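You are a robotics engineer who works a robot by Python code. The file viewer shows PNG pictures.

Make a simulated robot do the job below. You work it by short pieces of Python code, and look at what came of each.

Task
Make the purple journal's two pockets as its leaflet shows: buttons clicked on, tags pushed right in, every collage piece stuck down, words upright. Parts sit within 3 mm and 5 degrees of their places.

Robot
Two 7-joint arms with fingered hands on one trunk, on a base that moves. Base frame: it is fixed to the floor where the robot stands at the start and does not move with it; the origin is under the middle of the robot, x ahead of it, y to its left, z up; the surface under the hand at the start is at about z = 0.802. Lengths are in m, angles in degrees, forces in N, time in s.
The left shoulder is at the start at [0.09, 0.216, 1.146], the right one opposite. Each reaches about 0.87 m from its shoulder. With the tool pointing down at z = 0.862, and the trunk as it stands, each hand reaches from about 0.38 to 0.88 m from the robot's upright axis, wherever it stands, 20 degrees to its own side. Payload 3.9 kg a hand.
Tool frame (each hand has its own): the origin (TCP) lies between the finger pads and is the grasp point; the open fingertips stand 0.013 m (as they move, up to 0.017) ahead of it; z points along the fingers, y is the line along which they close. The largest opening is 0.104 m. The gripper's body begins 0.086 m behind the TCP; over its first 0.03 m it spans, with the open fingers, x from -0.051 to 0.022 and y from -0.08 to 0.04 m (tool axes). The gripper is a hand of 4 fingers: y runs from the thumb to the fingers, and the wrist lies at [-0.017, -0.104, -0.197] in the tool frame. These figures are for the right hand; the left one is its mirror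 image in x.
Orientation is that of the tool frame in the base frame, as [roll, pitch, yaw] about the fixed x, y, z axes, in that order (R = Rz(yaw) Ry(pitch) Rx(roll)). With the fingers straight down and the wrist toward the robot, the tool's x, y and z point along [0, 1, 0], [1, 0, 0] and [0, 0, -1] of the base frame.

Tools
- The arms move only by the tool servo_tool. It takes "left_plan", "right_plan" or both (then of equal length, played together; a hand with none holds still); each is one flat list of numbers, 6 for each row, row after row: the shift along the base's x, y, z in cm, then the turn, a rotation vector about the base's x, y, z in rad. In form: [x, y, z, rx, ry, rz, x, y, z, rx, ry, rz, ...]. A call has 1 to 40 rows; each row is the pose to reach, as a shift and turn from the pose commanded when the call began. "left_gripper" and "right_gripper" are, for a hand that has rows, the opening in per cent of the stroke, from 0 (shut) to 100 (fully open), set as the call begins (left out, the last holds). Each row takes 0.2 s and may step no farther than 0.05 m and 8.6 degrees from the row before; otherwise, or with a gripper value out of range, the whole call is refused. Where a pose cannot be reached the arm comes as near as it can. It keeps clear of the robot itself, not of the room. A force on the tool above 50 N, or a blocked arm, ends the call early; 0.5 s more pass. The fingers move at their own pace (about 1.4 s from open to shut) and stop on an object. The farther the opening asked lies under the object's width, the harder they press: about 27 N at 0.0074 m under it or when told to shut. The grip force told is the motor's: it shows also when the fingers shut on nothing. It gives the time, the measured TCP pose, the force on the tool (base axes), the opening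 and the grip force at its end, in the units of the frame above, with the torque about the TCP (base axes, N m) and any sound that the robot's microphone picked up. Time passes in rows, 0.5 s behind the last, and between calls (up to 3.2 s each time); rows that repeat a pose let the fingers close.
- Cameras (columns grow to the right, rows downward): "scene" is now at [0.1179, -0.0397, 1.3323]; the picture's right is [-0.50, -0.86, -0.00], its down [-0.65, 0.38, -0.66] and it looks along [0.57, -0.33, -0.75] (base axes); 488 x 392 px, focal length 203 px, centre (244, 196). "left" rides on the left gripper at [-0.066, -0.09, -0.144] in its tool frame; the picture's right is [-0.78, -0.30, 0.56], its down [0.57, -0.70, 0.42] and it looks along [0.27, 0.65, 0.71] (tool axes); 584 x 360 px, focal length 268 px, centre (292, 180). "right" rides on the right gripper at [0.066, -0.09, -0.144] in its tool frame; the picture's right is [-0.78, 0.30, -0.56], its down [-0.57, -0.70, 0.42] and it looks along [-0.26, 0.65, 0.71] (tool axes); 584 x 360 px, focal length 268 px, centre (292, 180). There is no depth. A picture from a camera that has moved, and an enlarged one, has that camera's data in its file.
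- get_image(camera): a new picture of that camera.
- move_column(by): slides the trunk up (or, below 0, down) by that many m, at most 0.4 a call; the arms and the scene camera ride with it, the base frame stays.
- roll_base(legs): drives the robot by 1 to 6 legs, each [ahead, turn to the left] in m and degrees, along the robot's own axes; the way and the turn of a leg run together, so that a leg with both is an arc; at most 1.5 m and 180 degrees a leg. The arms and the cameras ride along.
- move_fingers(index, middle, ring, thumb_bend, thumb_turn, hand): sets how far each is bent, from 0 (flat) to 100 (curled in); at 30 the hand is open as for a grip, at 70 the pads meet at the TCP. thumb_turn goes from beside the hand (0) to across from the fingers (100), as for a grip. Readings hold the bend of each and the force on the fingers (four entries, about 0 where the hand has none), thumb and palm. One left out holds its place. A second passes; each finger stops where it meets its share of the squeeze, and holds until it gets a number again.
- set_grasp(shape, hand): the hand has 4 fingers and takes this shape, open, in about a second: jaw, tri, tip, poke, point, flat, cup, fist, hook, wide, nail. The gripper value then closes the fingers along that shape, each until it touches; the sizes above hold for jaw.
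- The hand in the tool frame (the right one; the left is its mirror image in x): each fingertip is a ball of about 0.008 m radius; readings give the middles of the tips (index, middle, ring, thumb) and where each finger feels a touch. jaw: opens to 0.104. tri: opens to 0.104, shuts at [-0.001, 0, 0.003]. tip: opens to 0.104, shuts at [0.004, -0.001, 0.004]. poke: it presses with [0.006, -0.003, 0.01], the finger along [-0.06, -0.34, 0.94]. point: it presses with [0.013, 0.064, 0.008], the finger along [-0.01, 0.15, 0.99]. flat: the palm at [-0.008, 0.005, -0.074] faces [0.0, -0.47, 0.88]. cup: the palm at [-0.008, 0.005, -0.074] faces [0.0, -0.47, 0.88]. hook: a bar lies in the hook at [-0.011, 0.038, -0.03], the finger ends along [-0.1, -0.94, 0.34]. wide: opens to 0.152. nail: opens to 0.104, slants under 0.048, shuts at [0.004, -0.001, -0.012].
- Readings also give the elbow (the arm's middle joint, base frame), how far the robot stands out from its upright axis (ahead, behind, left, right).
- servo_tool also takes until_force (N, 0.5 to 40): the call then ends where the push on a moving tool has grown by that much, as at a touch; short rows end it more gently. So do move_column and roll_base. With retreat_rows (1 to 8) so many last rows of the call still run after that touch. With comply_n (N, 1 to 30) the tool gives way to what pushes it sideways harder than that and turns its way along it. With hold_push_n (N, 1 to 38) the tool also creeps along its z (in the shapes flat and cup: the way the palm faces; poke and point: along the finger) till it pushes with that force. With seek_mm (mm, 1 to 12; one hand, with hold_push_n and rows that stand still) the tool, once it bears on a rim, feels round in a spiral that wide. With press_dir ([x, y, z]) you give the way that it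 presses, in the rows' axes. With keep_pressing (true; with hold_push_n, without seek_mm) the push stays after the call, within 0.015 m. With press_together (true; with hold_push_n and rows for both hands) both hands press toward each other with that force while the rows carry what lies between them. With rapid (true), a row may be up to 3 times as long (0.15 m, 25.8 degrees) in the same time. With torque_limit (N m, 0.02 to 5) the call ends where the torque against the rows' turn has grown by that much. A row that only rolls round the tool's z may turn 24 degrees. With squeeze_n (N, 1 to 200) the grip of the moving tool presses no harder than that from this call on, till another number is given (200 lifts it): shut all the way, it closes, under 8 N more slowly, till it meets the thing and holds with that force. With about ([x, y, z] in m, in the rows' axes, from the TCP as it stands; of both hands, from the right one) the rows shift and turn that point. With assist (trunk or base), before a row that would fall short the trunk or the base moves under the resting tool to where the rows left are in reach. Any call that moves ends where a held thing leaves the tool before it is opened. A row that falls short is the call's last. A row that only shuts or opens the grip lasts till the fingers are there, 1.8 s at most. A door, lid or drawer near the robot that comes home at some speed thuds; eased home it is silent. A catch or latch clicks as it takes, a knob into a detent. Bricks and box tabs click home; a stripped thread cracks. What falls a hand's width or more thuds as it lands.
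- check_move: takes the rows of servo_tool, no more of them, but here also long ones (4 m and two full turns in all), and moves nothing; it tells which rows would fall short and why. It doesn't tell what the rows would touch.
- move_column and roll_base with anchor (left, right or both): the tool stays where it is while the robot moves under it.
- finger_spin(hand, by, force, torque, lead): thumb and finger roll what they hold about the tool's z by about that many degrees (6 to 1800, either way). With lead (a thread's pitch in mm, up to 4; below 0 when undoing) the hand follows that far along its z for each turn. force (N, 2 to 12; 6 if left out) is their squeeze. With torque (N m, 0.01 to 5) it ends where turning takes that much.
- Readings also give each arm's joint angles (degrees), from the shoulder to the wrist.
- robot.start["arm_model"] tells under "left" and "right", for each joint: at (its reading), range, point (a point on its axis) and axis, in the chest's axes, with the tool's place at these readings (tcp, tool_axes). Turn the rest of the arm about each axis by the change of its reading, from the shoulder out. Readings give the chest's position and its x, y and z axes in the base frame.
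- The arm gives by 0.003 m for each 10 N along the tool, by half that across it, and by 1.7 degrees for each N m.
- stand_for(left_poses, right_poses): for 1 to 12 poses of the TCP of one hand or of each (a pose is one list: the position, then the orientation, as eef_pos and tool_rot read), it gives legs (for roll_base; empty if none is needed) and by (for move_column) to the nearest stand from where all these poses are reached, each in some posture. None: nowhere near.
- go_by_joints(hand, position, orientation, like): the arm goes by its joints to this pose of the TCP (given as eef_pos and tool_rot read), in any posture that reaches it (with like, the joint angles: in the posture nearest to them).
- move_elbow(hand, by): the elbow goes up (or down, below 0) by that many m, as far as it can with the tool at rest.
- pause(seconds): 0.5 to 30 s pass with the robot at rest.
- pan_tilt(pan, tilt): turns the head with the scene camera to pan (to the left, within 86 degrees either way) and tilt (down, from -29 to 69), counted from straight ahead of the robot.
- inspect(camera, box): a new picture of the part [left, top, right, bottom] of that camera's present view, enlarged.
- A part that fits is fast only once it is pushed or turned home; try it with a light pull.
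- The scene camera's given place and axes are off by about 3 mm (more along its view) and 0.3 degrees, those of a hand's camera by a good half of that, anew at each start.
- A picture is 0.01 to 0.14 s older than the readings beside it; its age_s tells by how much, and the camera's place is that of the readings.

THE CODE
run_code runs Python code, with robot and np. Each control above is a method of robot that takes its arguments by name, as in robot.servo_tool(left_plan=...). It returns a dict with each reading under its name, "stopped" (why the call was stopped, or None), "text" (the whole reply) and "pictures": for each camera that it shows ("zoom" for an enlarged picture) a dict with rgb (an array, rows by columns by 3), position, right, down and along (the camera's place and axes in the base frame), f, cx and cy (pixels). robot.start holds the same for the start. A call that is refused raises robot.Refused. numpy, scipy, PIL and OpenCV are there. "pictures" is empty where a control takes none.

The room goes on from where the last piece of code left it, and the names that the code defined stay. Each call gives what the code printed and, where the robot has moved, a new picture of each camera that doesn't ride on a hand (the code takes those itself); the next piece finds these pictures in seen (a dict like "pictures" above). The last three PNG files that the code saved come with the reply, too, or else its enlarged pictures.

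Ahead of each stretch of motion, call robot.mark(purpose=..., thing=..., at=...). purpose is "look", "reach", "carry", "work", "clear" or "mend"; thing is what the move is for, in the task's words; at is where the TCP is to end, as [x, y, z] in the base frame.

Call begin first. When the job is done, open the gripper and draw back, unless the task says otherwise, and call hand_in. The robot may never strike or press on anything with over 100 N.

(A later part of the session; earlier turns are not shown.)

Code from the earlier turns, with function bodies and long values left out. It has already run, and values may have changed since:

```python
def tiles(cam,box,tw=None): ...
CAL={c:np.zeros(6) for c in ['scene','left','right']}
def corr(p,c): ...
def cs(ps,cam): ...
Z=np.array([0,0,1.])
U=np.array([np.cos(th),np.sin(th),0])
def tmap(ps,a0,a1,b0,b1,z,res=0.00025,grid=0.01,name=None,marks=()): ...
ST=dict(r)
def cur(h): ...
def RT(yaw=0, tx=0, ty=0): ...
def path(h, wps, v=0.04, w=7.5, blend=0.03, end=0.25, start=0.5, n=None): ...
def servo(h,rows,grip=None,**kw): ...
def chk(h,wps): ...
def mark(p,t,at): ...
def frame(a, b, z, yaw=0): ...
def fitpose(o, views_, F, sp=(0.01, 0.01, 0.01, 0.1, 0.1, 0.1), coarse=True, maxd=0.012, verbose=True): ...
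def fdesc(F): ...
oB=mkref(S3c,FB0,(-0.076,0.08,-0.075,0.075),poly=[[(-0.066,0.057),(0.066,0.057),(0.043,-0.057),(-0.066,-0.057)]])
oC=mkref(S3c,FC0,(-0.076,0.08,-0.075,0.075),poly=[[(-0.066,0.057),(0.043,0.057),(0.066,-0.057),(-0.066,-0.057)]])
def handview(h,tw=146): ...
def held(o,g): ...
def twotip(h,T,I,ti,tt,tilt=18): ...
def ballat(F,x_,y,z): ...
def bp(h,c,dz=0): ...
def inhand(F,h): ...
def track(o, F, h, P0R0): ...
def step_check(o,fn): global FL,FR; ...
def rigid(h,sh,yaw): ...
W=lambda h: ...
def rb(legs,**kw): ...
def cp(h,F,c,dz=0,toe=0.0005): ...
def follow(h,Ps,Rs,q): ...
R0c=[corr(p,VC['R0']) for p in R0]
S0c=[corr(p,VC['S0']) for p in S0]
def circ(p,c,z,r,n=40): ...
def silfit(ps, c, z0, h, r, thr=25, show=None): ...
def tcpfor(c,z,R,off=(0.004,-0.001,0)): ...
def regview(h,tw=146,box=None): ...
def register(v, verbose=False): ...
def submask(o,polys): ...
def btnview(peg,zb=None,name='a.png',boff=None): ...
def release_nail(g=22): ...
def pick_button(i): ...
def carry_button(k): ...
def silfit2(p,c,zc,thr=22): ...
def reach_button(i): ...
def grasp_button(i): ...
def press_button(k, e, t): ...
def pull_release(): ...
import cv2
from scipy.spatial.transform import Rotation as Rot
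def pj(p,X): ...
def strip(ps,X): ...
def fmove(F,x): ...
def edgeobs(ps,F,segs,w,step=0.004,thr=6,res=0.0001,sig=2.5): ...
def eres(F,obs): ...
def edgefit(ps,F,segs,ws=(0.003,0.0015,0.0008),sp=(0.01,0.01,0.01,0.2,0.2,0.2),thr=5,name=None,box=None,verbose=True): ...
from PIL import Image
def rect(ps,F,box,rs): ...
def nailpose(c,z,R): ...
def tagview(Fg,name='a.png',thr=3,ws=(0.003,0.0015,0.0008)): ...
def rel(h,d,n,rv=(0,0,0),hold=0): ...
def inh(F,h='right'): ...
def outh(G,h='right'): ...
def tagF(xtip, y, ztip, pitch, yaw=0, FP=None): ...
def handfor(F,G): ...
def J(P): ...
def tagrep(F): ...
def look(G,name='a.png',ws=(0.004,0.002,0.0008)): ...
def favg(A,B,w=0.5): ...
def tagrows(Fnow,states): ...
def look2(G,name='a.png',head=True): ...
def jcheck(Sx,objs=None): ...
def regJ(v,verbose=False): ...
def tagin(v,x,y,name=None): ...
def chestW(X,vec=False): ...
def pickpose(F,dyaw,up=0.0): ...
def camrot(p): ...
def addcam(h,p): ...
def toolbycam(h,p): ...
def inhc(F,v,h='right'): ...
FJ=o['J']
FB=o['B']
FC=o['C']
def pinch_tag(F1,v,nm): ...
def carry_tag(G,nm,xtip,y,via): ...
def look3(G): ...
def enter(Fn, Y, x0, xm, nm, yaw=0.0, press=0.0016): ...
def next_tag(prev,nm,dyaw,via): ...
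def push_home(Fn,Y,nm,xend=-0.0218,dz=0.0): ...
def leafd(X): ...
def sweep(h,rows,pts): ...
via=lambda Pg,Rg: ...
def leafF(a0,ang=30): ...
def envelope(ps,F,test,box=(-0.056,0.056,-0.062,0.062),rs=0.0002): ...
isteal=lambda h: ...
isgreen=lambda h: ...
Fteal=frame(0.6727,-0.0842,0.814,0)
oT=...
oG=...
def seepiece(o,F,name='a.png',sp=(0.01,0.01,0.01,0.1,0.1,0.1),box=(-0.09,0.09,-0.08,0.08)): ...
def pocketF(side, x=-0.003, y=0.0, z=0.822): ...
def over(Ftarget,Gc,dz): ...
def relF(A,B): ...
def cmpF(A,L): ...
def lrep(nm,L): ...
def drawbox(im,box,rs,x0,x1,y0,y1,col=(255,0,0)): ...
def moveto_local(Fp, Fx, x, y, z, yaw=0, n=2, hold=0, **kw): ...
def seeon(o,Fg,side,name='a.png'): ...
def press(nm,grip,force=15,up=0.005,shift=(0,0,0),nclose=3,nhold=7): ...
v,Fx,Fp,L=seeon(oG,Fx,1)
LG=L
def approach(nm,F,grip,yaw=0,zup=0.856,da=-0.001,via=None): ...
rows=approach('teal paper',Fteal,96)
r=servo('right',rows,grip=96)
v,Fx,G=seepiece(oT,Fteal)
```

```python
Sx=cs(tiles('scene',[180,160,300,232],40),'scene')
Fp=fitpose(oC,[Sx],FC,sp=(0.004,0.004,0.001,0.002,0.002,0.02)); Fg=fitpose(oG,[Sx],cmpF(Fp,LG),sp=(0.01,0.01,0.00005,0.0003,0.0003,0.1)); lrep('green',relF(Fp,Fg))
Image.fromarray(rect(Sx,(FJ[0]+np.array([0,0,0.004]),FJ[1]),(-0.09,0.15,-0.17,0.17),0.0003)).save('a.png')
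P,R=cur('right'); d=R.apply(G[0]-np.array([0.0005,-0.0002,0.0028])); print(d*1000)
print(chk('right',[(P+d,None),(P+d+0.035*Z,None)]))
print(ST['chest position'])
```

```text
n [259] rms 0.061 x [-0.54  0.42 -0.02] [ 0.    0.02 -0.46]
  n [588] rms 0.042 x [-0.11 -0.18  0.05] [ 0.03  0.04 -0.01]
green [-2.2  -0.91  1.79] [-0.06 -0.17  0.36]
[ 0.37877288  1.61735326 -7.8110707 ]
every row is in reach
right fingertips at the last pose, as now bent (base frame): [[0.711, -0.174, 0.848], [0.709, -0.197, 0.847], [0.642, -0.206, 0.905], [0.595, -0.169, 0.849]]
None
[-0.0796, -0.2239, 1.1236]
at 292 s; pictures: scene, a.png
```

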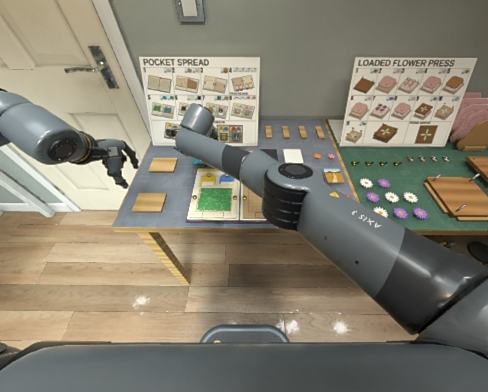

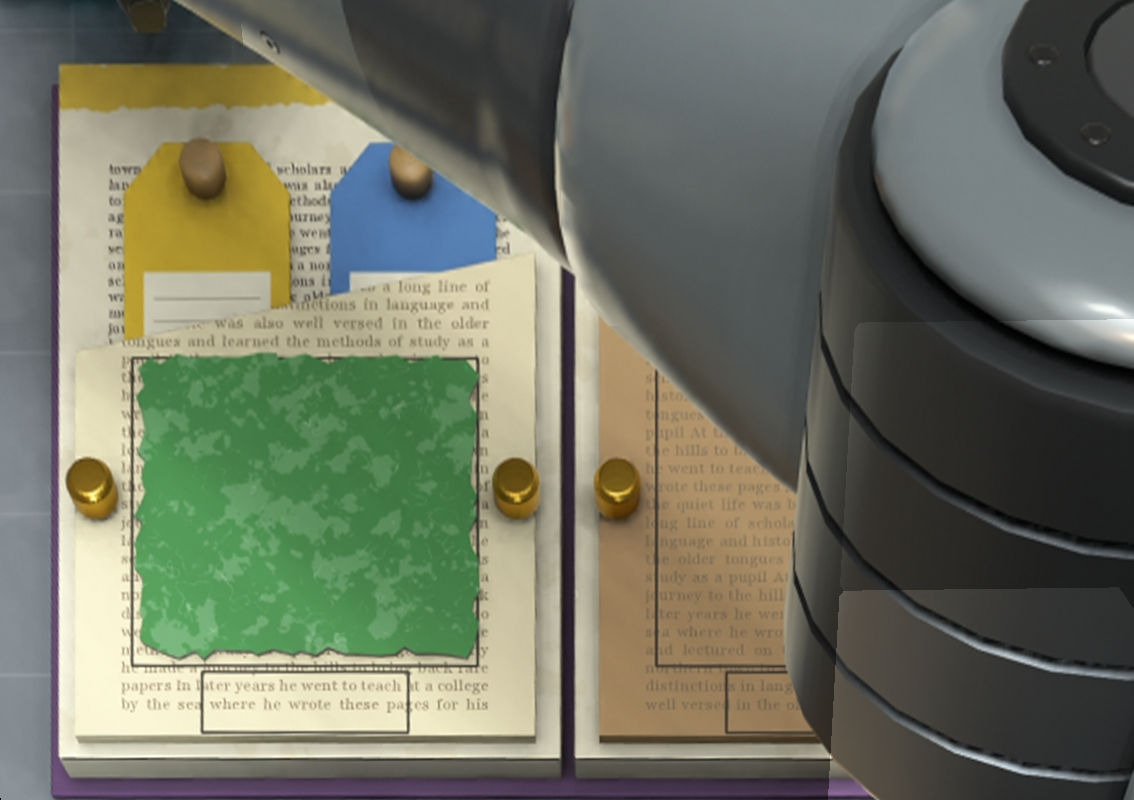

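```python
def grab(o,Fg,G,grip,zt=0.0027,fit=None):
    P,R=cur('right'); d=R.apply(G[0]-np.array([0.0005,-0.0002,zt]))
    servo('right',rel('right',d,max(2,int(np.ceil(abs(d[2])/0.006)))))
    v,Fx,G=(fit or (lambda F:seepiece(o,F)))(Fg)
    e=G[0]-np.array([0.0005,-0.0002,zt])
    if abs(e[2])>0.002 or abs(e[1])>0.003: print('OFF'); return v,Fx,G
    servo('right',rel('right',-e[2]*Z*(abs(e[2])>0.0005),1,hold=2),grip=grip,squeeze_n=5)
    return (fit or (lambda F:seepiece(o,F)))(Fx)
v,Fx,G=grab(oT,Fteal,G,75)
```

```text
right t 293.1 abz [672.8 -84.5 817.2] tilt [ 0.1 -0.2] yaw -0.1 F [0.7 0.9 0.4] gap 0.1009 grip 0.0 ff [0.5, 0.1, 0.0, 0.0, 0.1, 0.1] stopped None
   tips [[12.8, 57.0, 2.9], [-10.6, 58.1, 4.0], [-29.7, -7.0, -53.4], [0.1, -58.7, 2.3]] bend [32.0, 31.0, 95.0, 34.0, 98.0] q [83, -12, -83, 19, 57, -54, 63] elbow [ 0.28 -0.29  1.07]
   | right joints allow a turn about the tool's z of: [0.0, -40.0]
  n [457] rms 0.03 x [-1.39  0.28  0.84] [-0.09  0.01 -0.06]
piece [671.31 -83.92 814.84  -0.09   0.01  -0.06] in tool [ 0.23 -0.29  2.68] rot [ 0.12 -0.22 -0.03]
right t 294.6 abz [672.8 -84.7 817. ] tilt [ 0.1 -0.3] yaw -0.2 F [ 0.2 -0.5  0.5] gap 0.0852 grip 5.3 ff [1.7, 2.3, 0.1, 0.0, 4.1, 0.0] stopped None
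   tips [[11.5, 49.0, 4.5], [-11.3, 47.5, 4.4], [-30.8, -6.7, -61.6], [0.0, -53.1, 2.0]] bend [39.0, 39.0, 100.0, 36.0, 98.0] q [83, -12, -83, 19, 57, -54, 63] elbow [ 0.28 -0.29  1.07]
   | right joints allow a turn about the tool's z of: [0.0, -40.0]
  n [449] rms 0.032 x [-1.16  0.    0.88] [ 0.02 -0.02 -0.3 ]
piece [670.15 -83.91 815.71  -0.07  -0.01  -0.36] in tool [ 0.31 -1.56  1.55] rot [ 0.19 -0.24 -0.29]
at 295 s; pictures: scene, a.png
```

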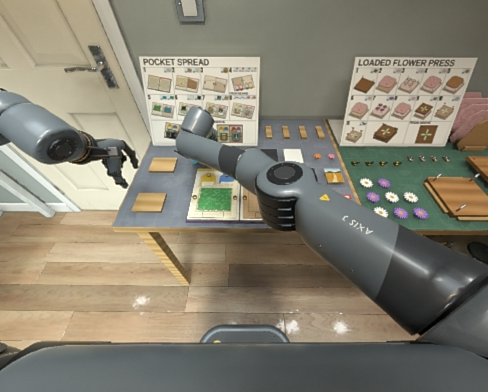

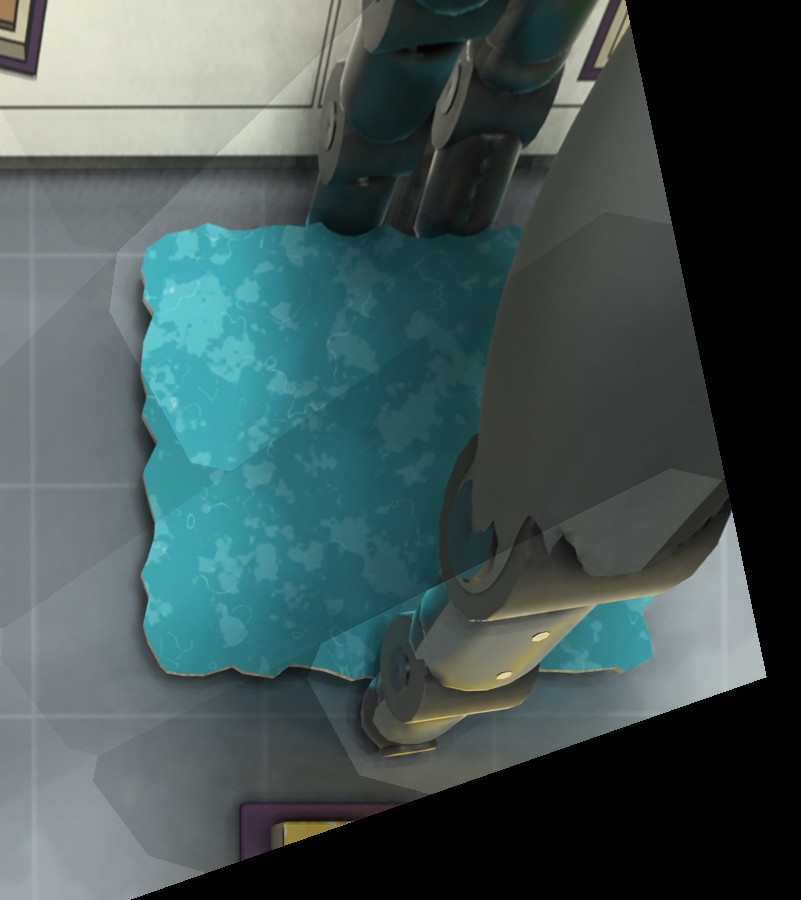

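```python
def bring(nm,Gc,Ft,dz=0.017,zup=0.852,v=0.03):
    P,R=cur('right'); H=over(Ft,Gc,dz); mark('carry',nm,H[0]-(dz-0.009)*Z)
    P1=P.copy(); P1[2]=zup; u=(H[0]-P)*[1,1,0]; u/=np.linalg.norm(u); P2=H[0]-0.02*u; P2[2]=max(zup,H[0][2]+0.005)
    rows=path('right',[(P1,None),(P2,H[1]),H],v=v,start=0.25,blend=0.02)
    return servo('right',rows)
Gg=inh(Fx)
r=bring('teal paper',G,pocketF(-1))
v,Fx,Fp,L=seeon(oT,outh(Gg),-1)
```

```text
right t 297.6 abz [ 458.9 -292.1  839.7] tilt [ 0.3 -0.1] yaw 0.3 F [ 0.3  0.2 -0.3] gap 0.0852 grip 4.6 ff [1.6, 2.3, 0.1, 0.0, 3.9, 0.1] stopped None
   tips [[11.5, 49.0, 4.5], [-11.3, 47.5, 4.4], [-29.7, -5.3, -61.9], [0.0, -53.1, 2.0]] bend [39.0, 39.0, 100.0, 36.0, 98.0] q [64, 59, -84, 130, 32, -77, 95] elbow [ 0.26 -0.64  1.09]
   | right joints allow a turn about the tool's z of: [80.0, -250.0]
  n [450] rms 0.029 x [ 0.43 -0.67 -0.41] [-0.02 -0.2  -0.19]
piece [ 456.64 -292.07  838.01    0.11   -0.01   -0.05] in tool [ 0.37 -1.43  1.68] rot [ 0.19 -0.3  -0.31]
  n [122] rms 0.091 x [-1.46  0.17 -0.04] [ 0.06  0.03 -0.13]
on pocket [-2.29  0.11 17.88] [-0.02  0.05  0.33]
at 298 s; pictures: scene, a.png
```

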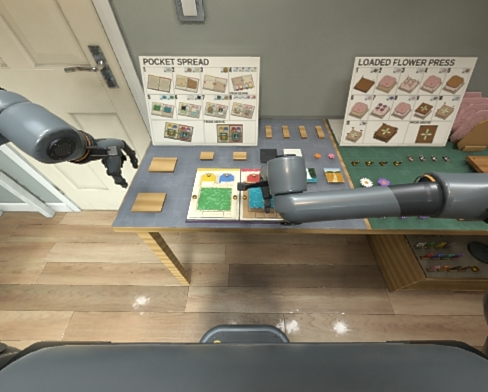

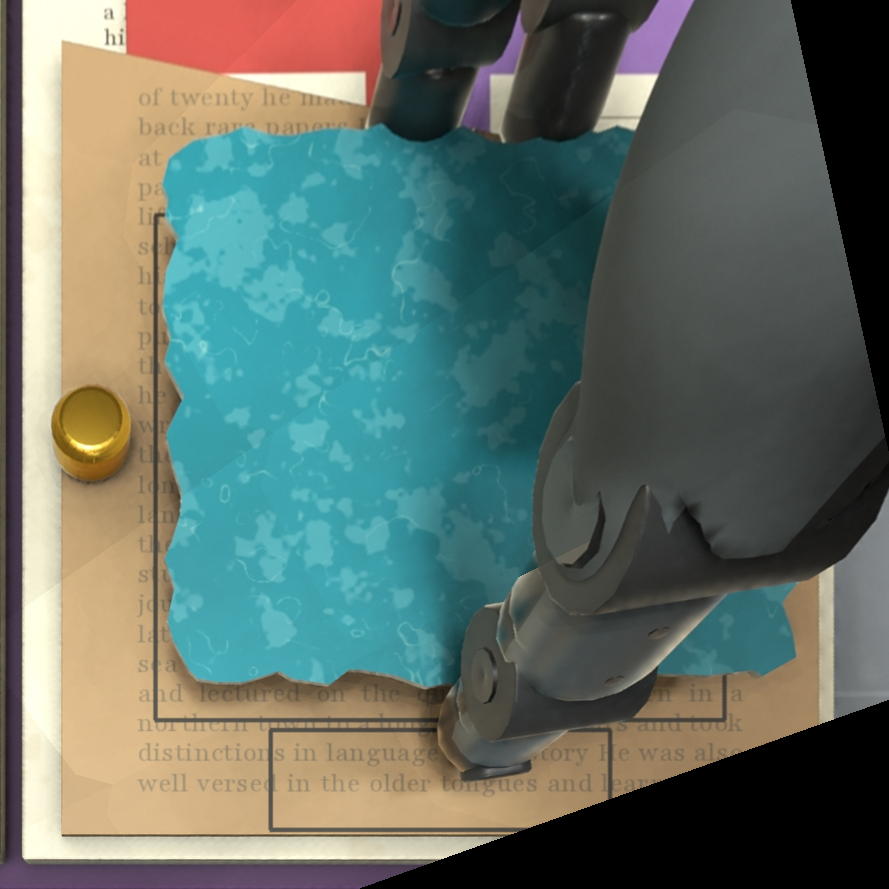

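```python
def setdown(o,side,Fp,Fx,x,y,zclear,grip,zfinal,see=None,tol=0.0009):
    see=see or (lambda F:seeon(o,F,side))
    Gg=inh(Fx); moveto_local(Fp,Fx,x,y,zclear)
    v,Fx,Fp,L=see(outh(Gg)); yaw=L[1].as_euler('xyz',degrees=True)[2]
    if np.hypot(L[0][0]-x,L[0][1]-y)>tol or abs(yaw)>1 or L[0][2]-zclear>0.0015:
        Gg=inh(Fx); moveto_local(Fp,Fx,L[0][0]+0.8*(x-L[0][0]),L[0][1]+0.8*(y-L[0][1]),zclear,n=1); v,Fx,Fp,L=see(outh(Gg))
    if np.hypot(L[0][0]-x,L[0][1]-y)>0.0015: print('NOT RELEASED'); return v,Fx,Fp,L
    servo('right',rel('right',[0,0,0],1,hold=1),grip=grip)
    return see(cmpF(Fp,(np.array([L[0][0],L[0][1],zfinal]),Rot.from_euler('z',L[1].as_euler('xyz')[2]))))
v,Fx,Fp,L=setdown(oT,-1,Fp,Fx,-0.0028,0.0003,0.012,92,0.0018)
```

```text
right t 298.5 abz [ 458.2 -291.8  833.4] tilt [ 0.4 -0.2] yaw -0.2 F [-0.1 -0.7 -0.5] gap 0.0852 grip 5.3 ff [1.6, 2.4, 0.0, 0.1, 3.9, 0.0] stopped None
   tips [[11.5, 49.0, 4.5], [-11.3, 47.5, 4.4], [-29.7, -5.3, -61.9], [0.0, -53.1, 2.0]] bend [39.0, 39.0, 100.0, 36.0, 98.0] q [64, 58, -84, 129, 31, -77, 96] elbow [ 0.26 -0.64  1.09]
   | right joints allow a turn about the tool's z of: [80.0, -250.0]
  n [455] rms 0.032 x [1.06 0.57 1.41] [-0.06 -0.    0.03]
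piece [ 457.06 -291.18  833.12   -0.05    0.09   -0.52] in tool [ 0.37 -1.43  1.66] rot [ 0.18 -0.3  -0.3 ]
  n [123] rms 0.088 x [-0.53  0.44  1.05] [ 0.    0.06 -0.09]
on pocket [-2.82  0.7  11.89] [-0.13  0.12 -0.18]
right t 299.8 abz [ 458.4 -291.7  833.2] tilt [ 0.3 -0.2] yaw -0.2 F [ 0.6  0.3 -0.2] gap 0.0926 grip 0.0 ff [0.0, 0.0, 0.0, 0.0, 0.0, 0.1] stopped None
   tips [[11.9, 54.7, 4.1], [-11.3, 54.6, 4.5], [-30.1, -7.1, -55.1], [0.5, -56.0, 2.5]] bend [33.0, 33.0, 95.0, 35.0, 98.0] q [64, 58, -84, 129, 31, -77, 96] elbow [ 0.26 -0.64  1.09]
   | right joints allow a turn about the tool's z of: [80.0, -250.0]
  n [454] rms 0.032 x [-0.29 -0.48 -0.51] [-0.23  0.    0.08]
piece [ 456.77 -291.65  822.52   -0.15   -0.03   -0.44] in tool [-0.19 -1.8  12.1 ] rot [ 0.07 -0.4  -0.23]
  n [130] rms 0.099 x [-0.51  0.57  1.11] [ 0.07  0.14 -0.09]
on pocket [-3.14  0.1   1.23] [-0.3  -0.08 -0.1 ]
at 300 s; pictures: scene, a.png
```

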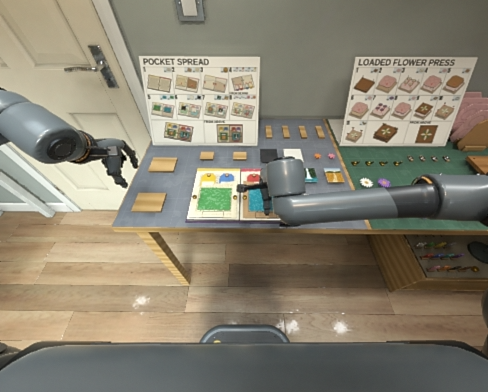

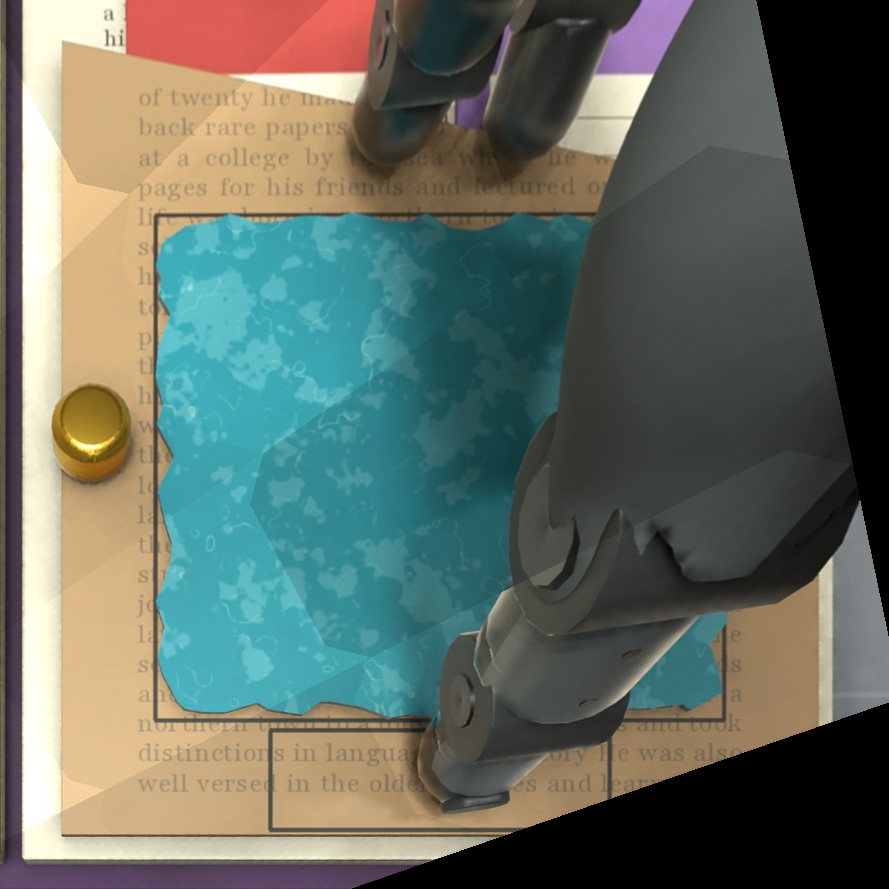

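```python
LT=L
r=press('teal paper',42)
v,Fx,Fp,L=seeon(oT,Fx,-1,name=None); LT=L
def RECT(h,w,m=0.002): 
    a,b=h/2,w/2
    return [((a,b-m),(a,-b+m),'step'),((-a,b-m),(-a,-b+m),'step'),((a-m,b),(-a+m,b),'step'),((a-m,-b),(-a+m,-b),'step')]
tmap(S0c,0.44,0.73,-0.60,-0.27,0.814,res=0.0003,grid=0.01,name='a.png')
tmap(R0c,0.44,0.73,-0.60,-0.27,0.814,res=0.0003,grid=0.01,name='b.png')
```

```text
right t 300.4 abz [ 458.4 -292.3  837.5] tilt [ 0.3 -0.2] yaw -0.2 F [ 0.5  0.3 -0.5] gap 0.0925 grip 0.0 ff [0.0, 0.0, 0.1, 0.1, 0.0, 0.0] stopped None
   tips [[11.9, 54.7, 4.1], [-11.3, 54.6, 4.5], [-29.5, -7.4, -54.2], [0.4, -56.4, 1.5]] bend [33.0, 33.0, 95.0, 35.0, 98.0] q [64, 59, -83, 130, 32, -78, 96] elbow [ 0.26 -0.64  1.09]
   | right joints allow a turn about the tool's z of: [80.0, -250.0]
right t 302.3 abz [ 458.4 -292.2  837.3] tilt [ 0.3 -0.2] yaw -0.2 F [-0.1  0.2 -0.1] gap 0.0433 grip 0.0 ff [0.0, 0.1, 0.0, 0.0, 0.0, 0.1] stopped None
   tips [[9.4, 29.2, 4.8], [-11.4, 29.1, 4.4], [-29.5, -7.4, -54.2], [0.6, -29.5, 3.1]] bend [54.0, 54.0, 95.0, 53.0, 100.0] q [64, 59, -83, 130, 32, -78, 96] elbow [ 0.26 -0.64  1.09]
   | right joints allow a turn about the tool's z of: [80.0, -250.0]
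right t 304.2 abz [ 457.4 -290.6  833.7] tilt [-0.2 -0. ] yaw -0.0 F [-0.7 -1.9 15.8] gap 0.044 grip 0.1 ff [2.9, 4.7, 0.0, 0.0, 8.5, 0.0] stopped None
   tips [[9.4, 29.2, 4.8], [-10.9, 30.0, 4.5], [-29.5, -7.4, -54.2], [0.4, -31.0, 3.0]] bend [53.0, 53.0, 95.0, 52.0, 100.0] q [63, 58, -84, 129, 30, -77, 96] elbow [ 0.26 -0.64  1.08]
   | right joints allow a turn about the tool's z of: [80.0, -70.0]
heard None | ['left_mean force: [-0.08, -0.16, -0.14]', 'right_mean force: [-0.85, -1.12, 12.62]', 'right_touch: [[0.014, 0.0321, 0.0123], [-0.0117, 0.0278, 0.0128], -, [0.003, -0.0353, 0.0126]]']
  n [410] rms 0.035 x [ 0.2   0.22 -1.42] [ 0.14 -0.15  0.09]
piece [ 456.97 -291.43  821.1    -0.01   -0.18   -0.34] in tool [-1.06 -1.34 12.39] rot [-0.15  0.14 -0.36]
  n [171] rms 0.08 x [-0.3   0.78 -0.26] [ 0.17 -0.06  0.04]
on pocket [-3.15  0.11  1.19] [-0.25 -0.03 -0.13]
at 304 s; pictures: scene, a.png, b.png
```

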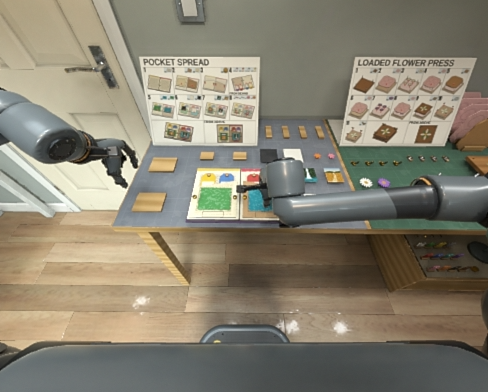

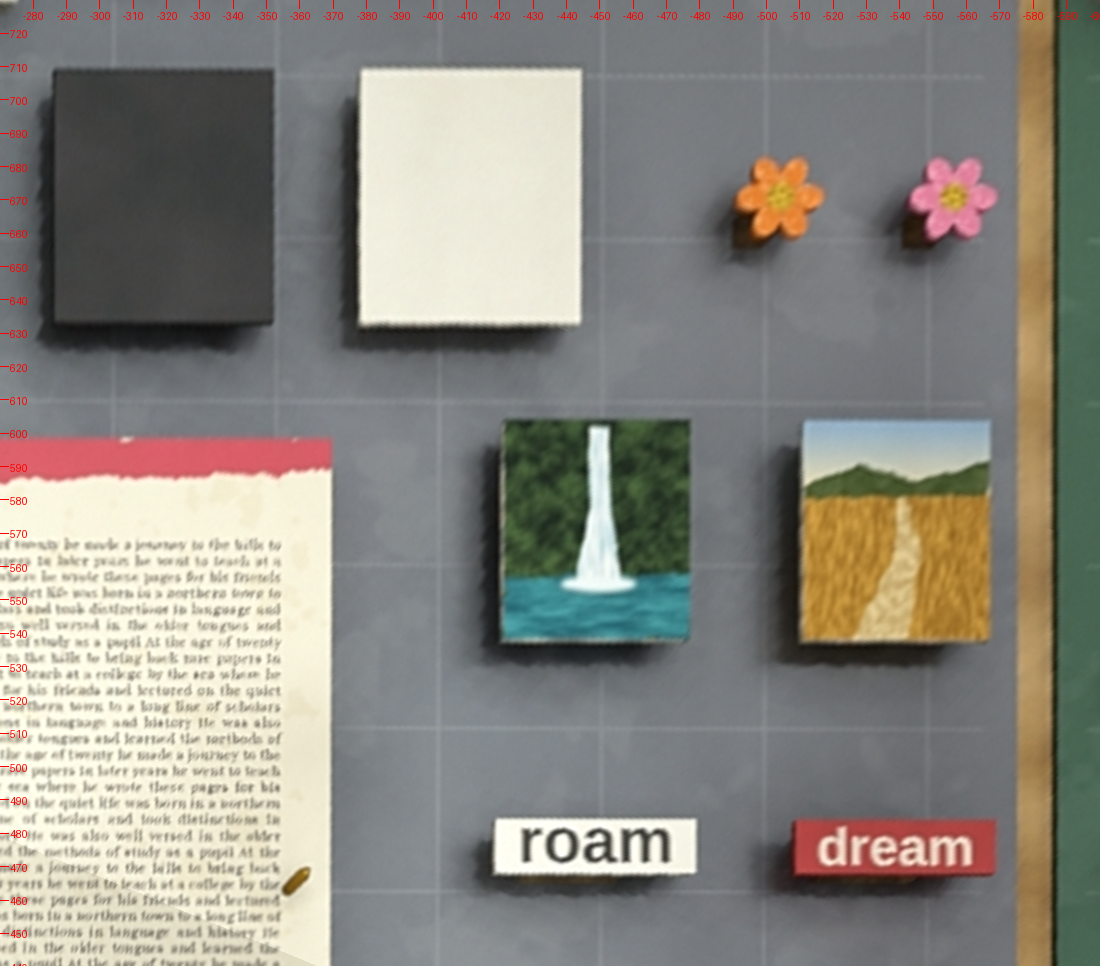

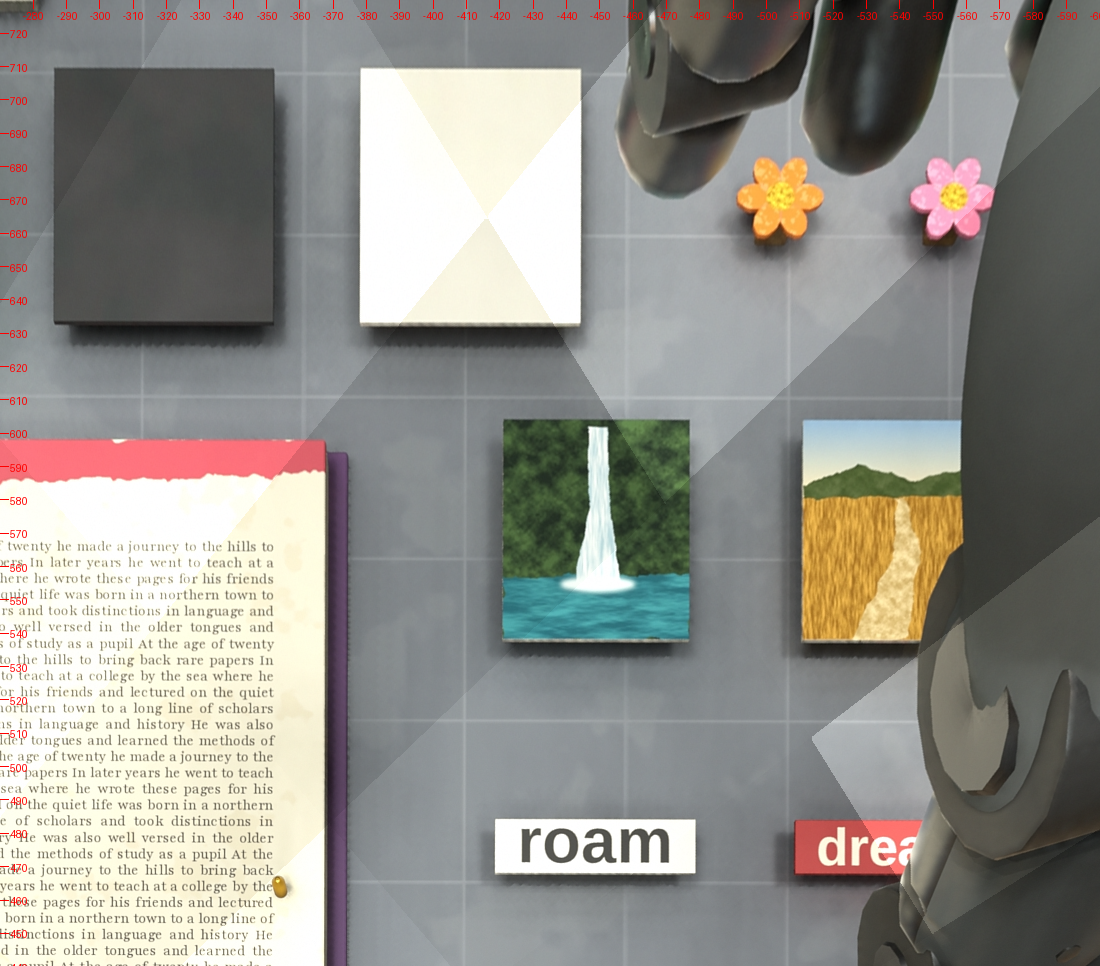

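```python
def SIL(h,w,t=0.0015,m=0.002):
    a,b=h/2,w/2
    return [((a,b-m),(a,-b+m),'step'),((-a,b-m),(-a,-b+m),'step',-t),((a-m,b),(-a+m,b),'step',-t),((a-m,-b),(-a+m,-b),'step')]
MAT=SIL(0.076,0.066)
FL={'black mat':frame(0.6713,-0.3192,0.8138,0),'white mat':frame(0.6713,-0.4111,0.8138,0),'waterfall photo':frame(0.571,-0.4489,0.8138,0),'wheat photo':frame(0.571,-0.5388,0.8138,0),
    'roam':frame(0.4762,-0.4486,0.8138,0),'dream':frame(0.476,-0.5385,0.8138,0),'orange flower':frame(0.671,-0.5041,0.8138,0),'pink flower':frame(0.671,-0.556,0.8138,0)}
M0=Rot.from_matrix([[0,1,0],[1,0,0],[0,0,-1]])
def seeedge(segs,F,sp=(0.01,0.01,0.005,0.003,0.003,0.05),name='a.png',box=(-0.07,0.07,-0.06,0.06),thr=2.5,ws=(0.004,0.002,0.001)):
    v=handview('right'); addcam('right',v[0]); Fx=edgefit(v,F,segs,ws=ws,sp=sp,thr=thr,name=name,box=box)
    G=inhc(Fx,v); e=(M0.inv()*G[1]).as_euler('xyz',degrees=True)
    print('piece',np.round(fdesc(Fx),2),'in tool',np.round(G[0]*1000,2),'rot',np.round(e,2))
    return v,Fx,G
def go_pick(nm,grip,off=0.005,yaw=0,zg=0.817,hover=0.016,zup=0.856,pinch=(0.0005,-0.0002,0),**kw):
    P,R=cur('right'); Rg=RT(yaw); Pg=FL[nm][0]-Rg.apply(pinch); Pg[2]=zg; mark('reach',nm,Pg)
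    u=(Pg-P)*[1,1,0]; u/=np.linalg.norm(u)
    P1=P.copy(); P1[2]=zup; P2=Pg-0.014*u; P2[2]=zup
    rows=path('right',[(P1,None),(P2,Rg),(Pg+hover*Z,Rg)],v=0.04)
    rows=np.vstack([[0,0,0.8,0,0,0],rows]); rows[:,2]+=off*100
    return servo('right',rows,grip=grip,**kw)
r=go_pick('black mat',81)
v,Fx,G=seeedge(MAT,FL['black mat'])
```

```text
right t 306.6 abz [ 671.2 -320.5  827.4] tilt [ 0.4 -0.2] yaw -0.3 F [ 1.1 -0.8 -1.2] gap 0.0849 grip 0.1 ff [0.1, 0.0, 0.0, 0.1, 0.0, 0.0] stopped None
   tips [[10.8, 48.6, 3.8], [-10.4, 50.2, 4.1], [-29.5, -7.4, -54.2], [0.3, -51.6, 3.5]] bend [38.0, 38.0, 95.0, 37.0, 98.0] q [71, 42, -80, 81, 48, -57, 69] elbow [ 0.3  -0.56  1.08]
   | right joints allow a turn about the tool's z of: [70.0, -80.0]
  edges 46 inl 42 med mm 0.018
piece [ 672.11 -319.14  812.76   -0.      0.01   -0.23] in tool [ 0.94  0.97 15.84] rot [ 0.16 -0.38 -0.08]
at 307 s; pictures: scene, a.png
```

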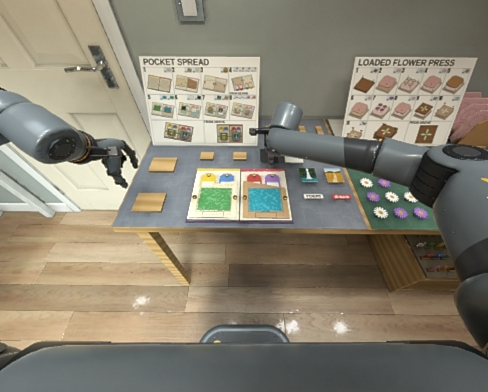

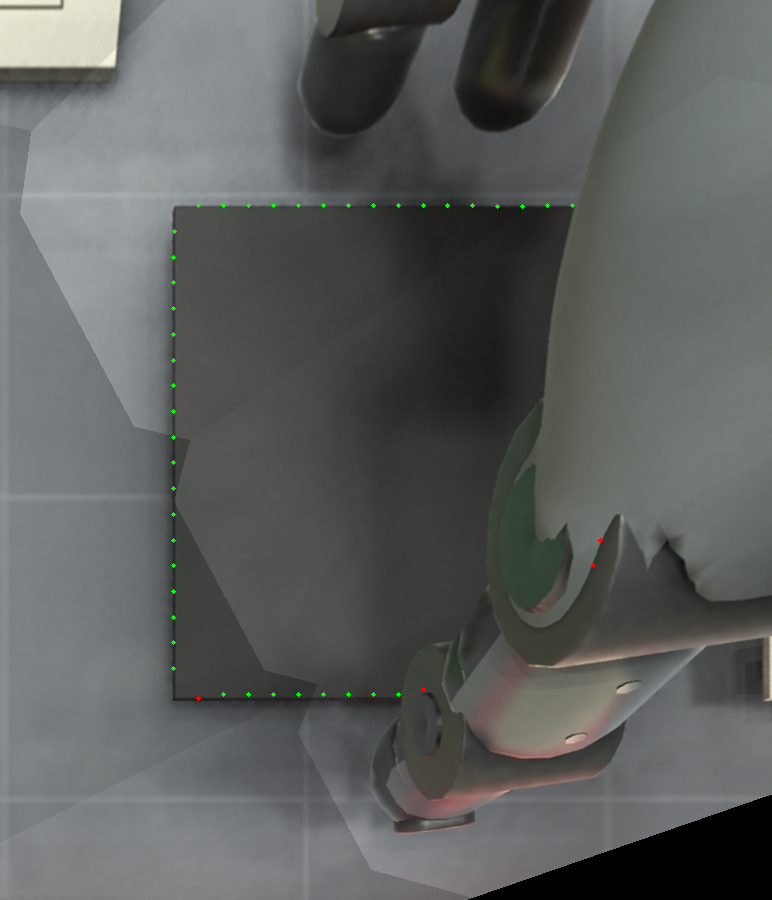

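```python
A=rect(v,Fx,(-0.043,-0.033,0.015,0.037),0.00002); B=rect(v,Fx,(0.033,0.043,0.015,0.037),0.00002)
im=np.clip(np.vstack([B,A]).astype(float)*2.0,0,255).astype(np.uint8)
for yy in (250,750): cv2.line(im,(0,yy),(60,yy),(255,0,0),1)
cv2.line(im,(200,480),(200,520),(255,0,0),1)
Image.fromarray(im).save('a.png')
print(np.round(A[200:340:5,500:900].mean((1,2))))
print(np.round(B[200:300:5,500:900].mean((1,2))))
print(np.round(B[350:480,150:260:5].mean((0,2))))
```

```text
[60. 60. 59. 59. 59. 59. 59. 59. 59. 59. 59. 58. 59. 58. 55. 50. 42. 36. 34. 36. 41. 48. 52. 53. 53. 54. 55. 56.]
[134. 133. 131. 131. 131. 132. 133. 132. 128. 119. 104.  88.  76.  71.  71.  73.  74.  74.  74.  74.]
[137. 136. 136. 135. 135. 136. 135. 127. 108.  82.  63.  57.  62.  70.  77.  80.  80.  80.  80.  79.  79.  79.]
at 307 s; pictures: a.png
```

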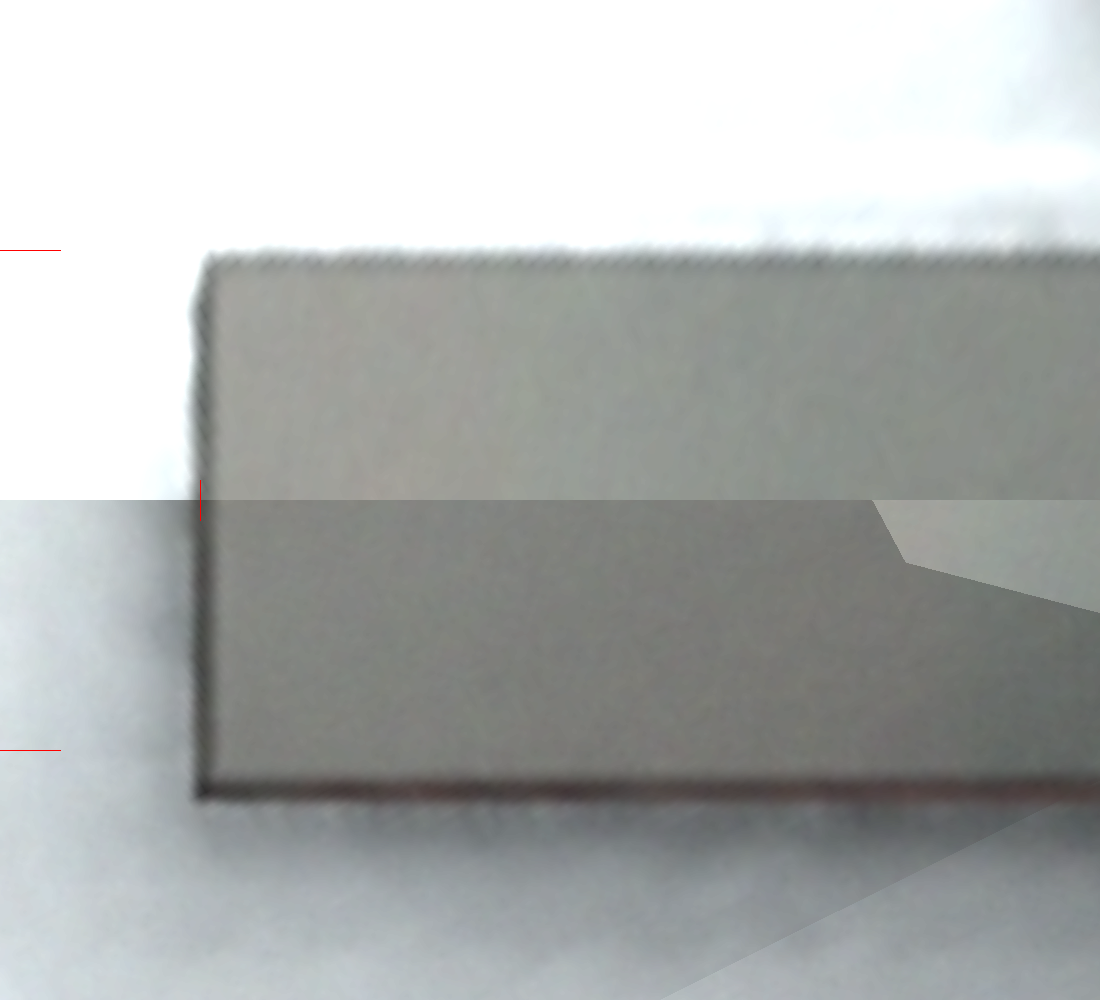

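```python
def TOPE(h,w,m=0.002,near='down',left='down',zn=0,zl=0):
    a,b=h/2,w/2
    return [((a,b-m),(a,-b+m),'step'),((-a,b-m),(-a,-b+m),near,zn),((a-m,b),(-a+m,b),left,zl),((a-m,-b),(-a+m,-b),'step')]
MATK=TOPE(0.076,0.066)
fitK=lambda F:seeedge(MATK,F,ws=(0.003,0.0015,0.0007))
v,Fx,G=fitK(Fx)
v,Fx,G=grab(None,Fx,G,55,zt=0.003,fit=fitK)
```

```text
edges 44 inl 44 med mm 0.016
piece [ 671.44 -319.34  813.53    0.04   -0.1    -0.21] in tool [ 0.74  0.29 15.08] rot [ 0.2  -0.49 -0.05]
right t 307.5 abz [ 672.  -320.6  816.9] tilt [ 0.5 -0.2] yaw -0.3 F [-0.2 -0.1  0.2] gap 0.0849 grip 0.0 ff [0.0, 0.0, 0.1, 0.0, 0.1, 0.0] stopped None
   tips [[10.8, 48.6, 3.8], [-10.4, 50.2, 4.1], [-29.5, -7.4, -54.2], [0.3, -51.6, 3.5]] bend [38.0, 38.0, 95.0, 37.0, 98.0] q [70, 41, -80, 80, 47, -56, 69] elbow [ 0.31 -0.56  1.08]
   | right joints allow a turn about the tool's z of: [70.0, -80.0]
  edges 39 inl 39 med mm 0.020
piece [ 670.99 -319.59  813.24    0.04   -0.18   -0.25] in tool [ 1.75 -0.81  3.13] rot [ 0.32 -0.61 -0.04]
right t 308.8 abz [ 671.8 -320.4  817.2] tilt [ 0.5 -0.2] yaw -0.3 F [0.  0.5 0.2] gap 0.0749 grip 5.3 ff [1.4, 1.9, 0.0, 0.0, 3.9, 0.1] stopped None
   tips [[11.4, 44.7, 4.1], [-11.1, 44.0, 4.2], [-30.0, -7.0, -59.5], [-0.1, -46.0, 3.7]] bend [42.0, 42.0, 99.0, 40.0, 99.0] q [70, 41, -80, 80, 47, -56, 69] elbow [ 0.31 -0.56  1.08]
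   | right joints allow a turn about the tool's z of: [70.0, -80.0]
  edges 38 inl 36 med mm 0.020
piece [ 671.03 -319.56  813.19    0.04   -0.19   -0.26] in tool [ 1.53 -0.54  3.44] rot [ 0.28 -0.62 -0.05]
at 309 s; pictures: scene, a.png
```

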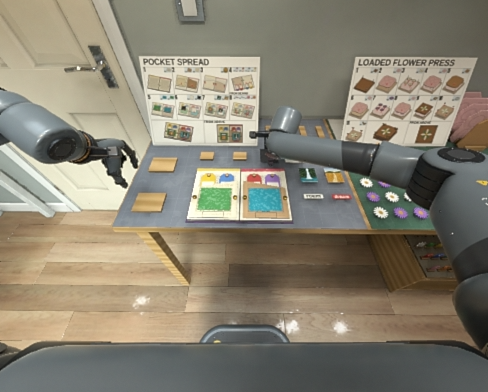

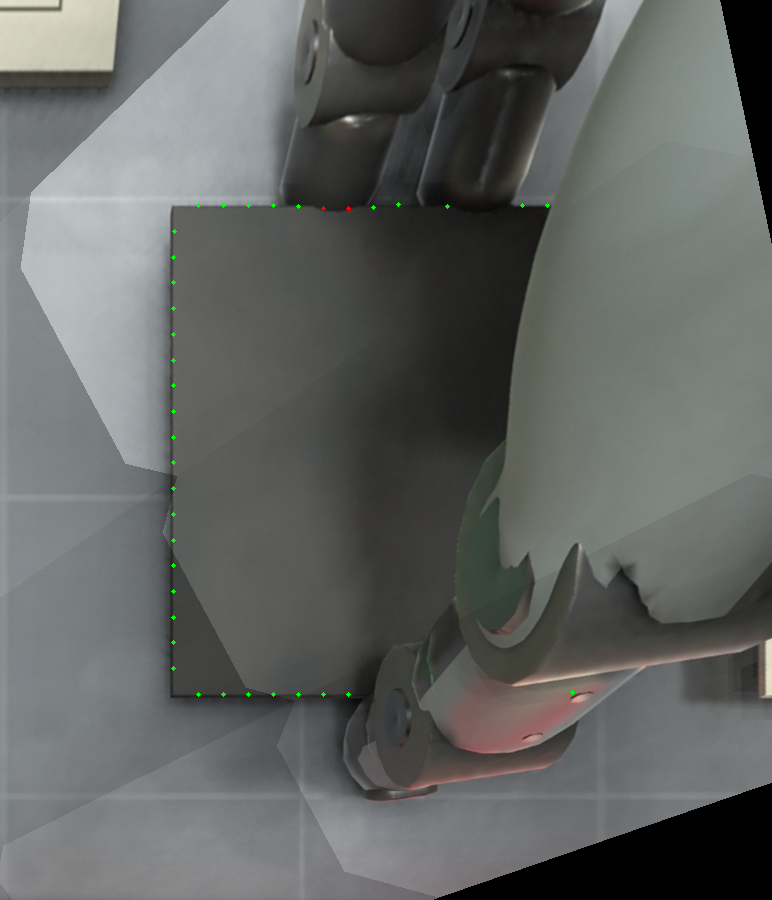

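```python
def pocketseen(v,side):
    return fitpose(oC if side>0 else oB,[v],FC if side>0 else FB,sp=(0.004,0.004,0.003,0.004,0.004,0.02))
def seeon_e(segs,Fg,side,name='a.png',sp=(0.01,0.01,0.005,0.01,0.01,0.05),ws=(0.004,0.002,0.001,0.0006),zfix=None):
    v=handview('right'); addcam('right',v[0]); Fp=pocketseen(v,side)
    if zfix is not None:
        L=relF(Fp,Fg); Fg=cmpF(Fp,(np.array([L[0][0],L[0][1],zfix]),Rot.from_euler('z',L[1].as_euler('xyz')[2]))); sp=(0.01,0.01,0.00005,0.0005,0.0005,0.05)
    Fx=edgefit(v,Fg,segs,ws=ws,sp=sp,thr=2.5,name=name,box=(-0.075,0.075,-0.075,0.075))
    G=inhc(Fx,v); print('in tool',np.round(G[0]*1000,2),np.round((M0.inv()*G[1]).as_euler('xyz',degrees=True),2)); L=relF(Fp,Fx); lrep('on pocket',L)
    return v,Fx,Fp,L
def bycam(G):
    p=corr(robot.get_image(camera='right')['pictures']['right'],CAL['right']); return cmpF(toolbycam('right',p),G)
FC=cmpF(FJ,(np.array([-0.0007,0.0782,0.0039]),Rot.from_euler('z',-0.1,degrees=True)))
Gk=G
r=bring('black mat',G,pocketF(1,z=0.8235),dz=0.015)
v,Fx,Fp,L=seeon_e(MATK,bycam(Gk),1,ws=(0.002,0.001,0.0006))
```

```text
right t 311.5 abz [ 458.9 -137.5  841.4] tilt [ 0.4 -0.2] yaw -0.3 F [-0.  -0.5  0.2] gap 0.075 grip 4.9 ff [1.5, 2.0, 0.0, 0.0, 3.3, 0.0] stopped None
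   tips [[11.4, 44.7, 4.1], [-11.1, 44.0, 4.2], [-30.3, -6.0, -63.2], [0.8, -45.3, 2.8]] bend [42.0, 42.0, 100.0, 40.0, 99.0] q [74, 29, -84, 111, 37, -87, 102] elbow [ 0.32 -0.5   1.07]
   | right joints allow a turn about the tool's z of: [80.0, -240.0]
  n [134] rms 0.073 x [-0.73 -0.34  1.  ] [-0.03  0.04  0.08]
  edges 40 inl 38 med mm 0.032
in tool [ 1.44 -0.36  4.45] [ 0.77 -1.87 -0.14]
on pocket [-2.1  -1.59 16.84] [ 0.55 -1.48  0.01]
at 312 s; pictures: scene, a.png
```

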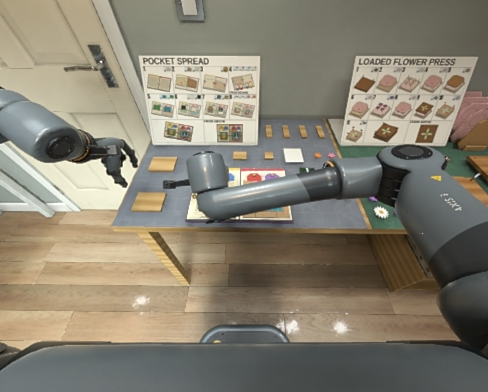

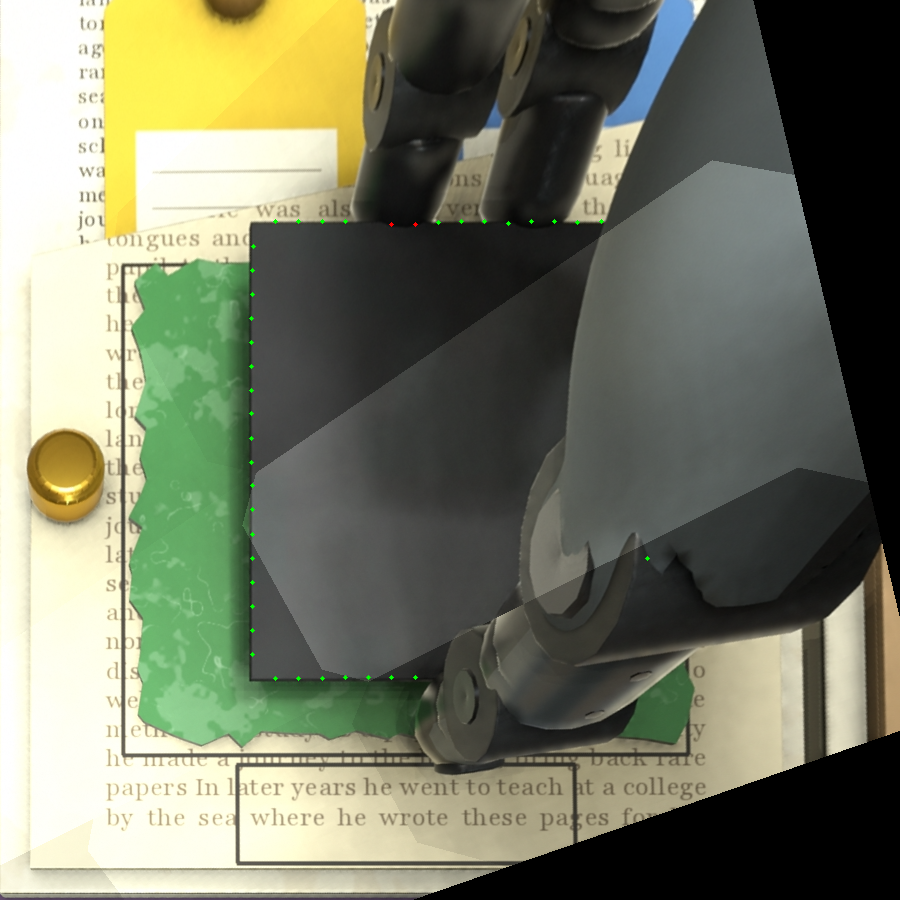

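```python
def mk_see(segs,side,zfinal):
    def see(F):
        P,R=cur('right'); held=ST['right_gripper_force']>1.5
        return seeon_e(segs,F,side,zfix=None if held else zfinal)
    return see
v,Fx,Fp,L=setdown(None,1,Fp,Fx,-0.0027,-0.0001,0.0118,81,0.003,see=mk_see(MATK,1,0.003))
```

```text
right t 312.4 abz [ 457.5 -135.7  836.2] tilt [ 2.2 -0.7] yaw -0.1 F [ 0.3 -0.7  0.3] gap 0.0733 grip 4.8 ff [1.6, 1.8, 0.0, 0.0, 3.2, 0.1] stopped None
   tips [[11.4, 44.7, 4.1], [-11.4, 43.2, 3.5], [-30.3, -5.0, -63.3], [0.8, -44.5, 2.6]] bend [42.0, 43.0, 100.0, 41.0, 98.0] q [74, 28, -84, 109, 39, -87, 100] elbow [ 0.32 -0.5   1.07]
   | right joints allow a turn about the tool's z of: [90.0, -200.0]
  n [124] rms 0.057 x [ 0.58 -0.33 -0.48] [-0.01  0.07  0.08]
  edges 37 inl 37 med mm 0.020
in tool [ 2.84 -3.54 -2.08] [-0.03  2.33 -1.15]
on pocket [-4.87  2.06 18.51] [-0.87  4.51 -1.07]
right t 312.9 abz [ 459.7 -136.   832.8] tilt [-2.4  0.2] yaw 1.2 F [0.8 0.4 6.1] gap 0.0704 grip 5.3 ff [2.4, 1.9, 0.0, 0.0, 10.4, 0.0] stopped None
   tips [[10.8, 42.5, 4.0], [-11.4, 43.2, 3.5], [-30.3, -5.0, -63.3], [1.2, -45.2, 3.1]] bend [43.0, 43.0, 100.0, 43.0, 98.0] q [73, 29, -86, 111, 33, -86, 103] elbow [ 0.32 -0.5   1.06]
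   | right joints allow a turn about the tool's z of: [80.0, -80.0]
  n [120] rms 0.058 x [-1.41  0.05 -1.33] [0.02 0.04 0.14]
  edges 39 inl 37 med mm 0.037
in tool [ 3.42 -4.57 -3.27] [ 0.52  2.85 -1.78]
on pocket [-5.14  1.51 16.53] [ 0.84  0.5  -0.36]
NOT RELEASED
at 313 s; pictures: scene, a.png
```

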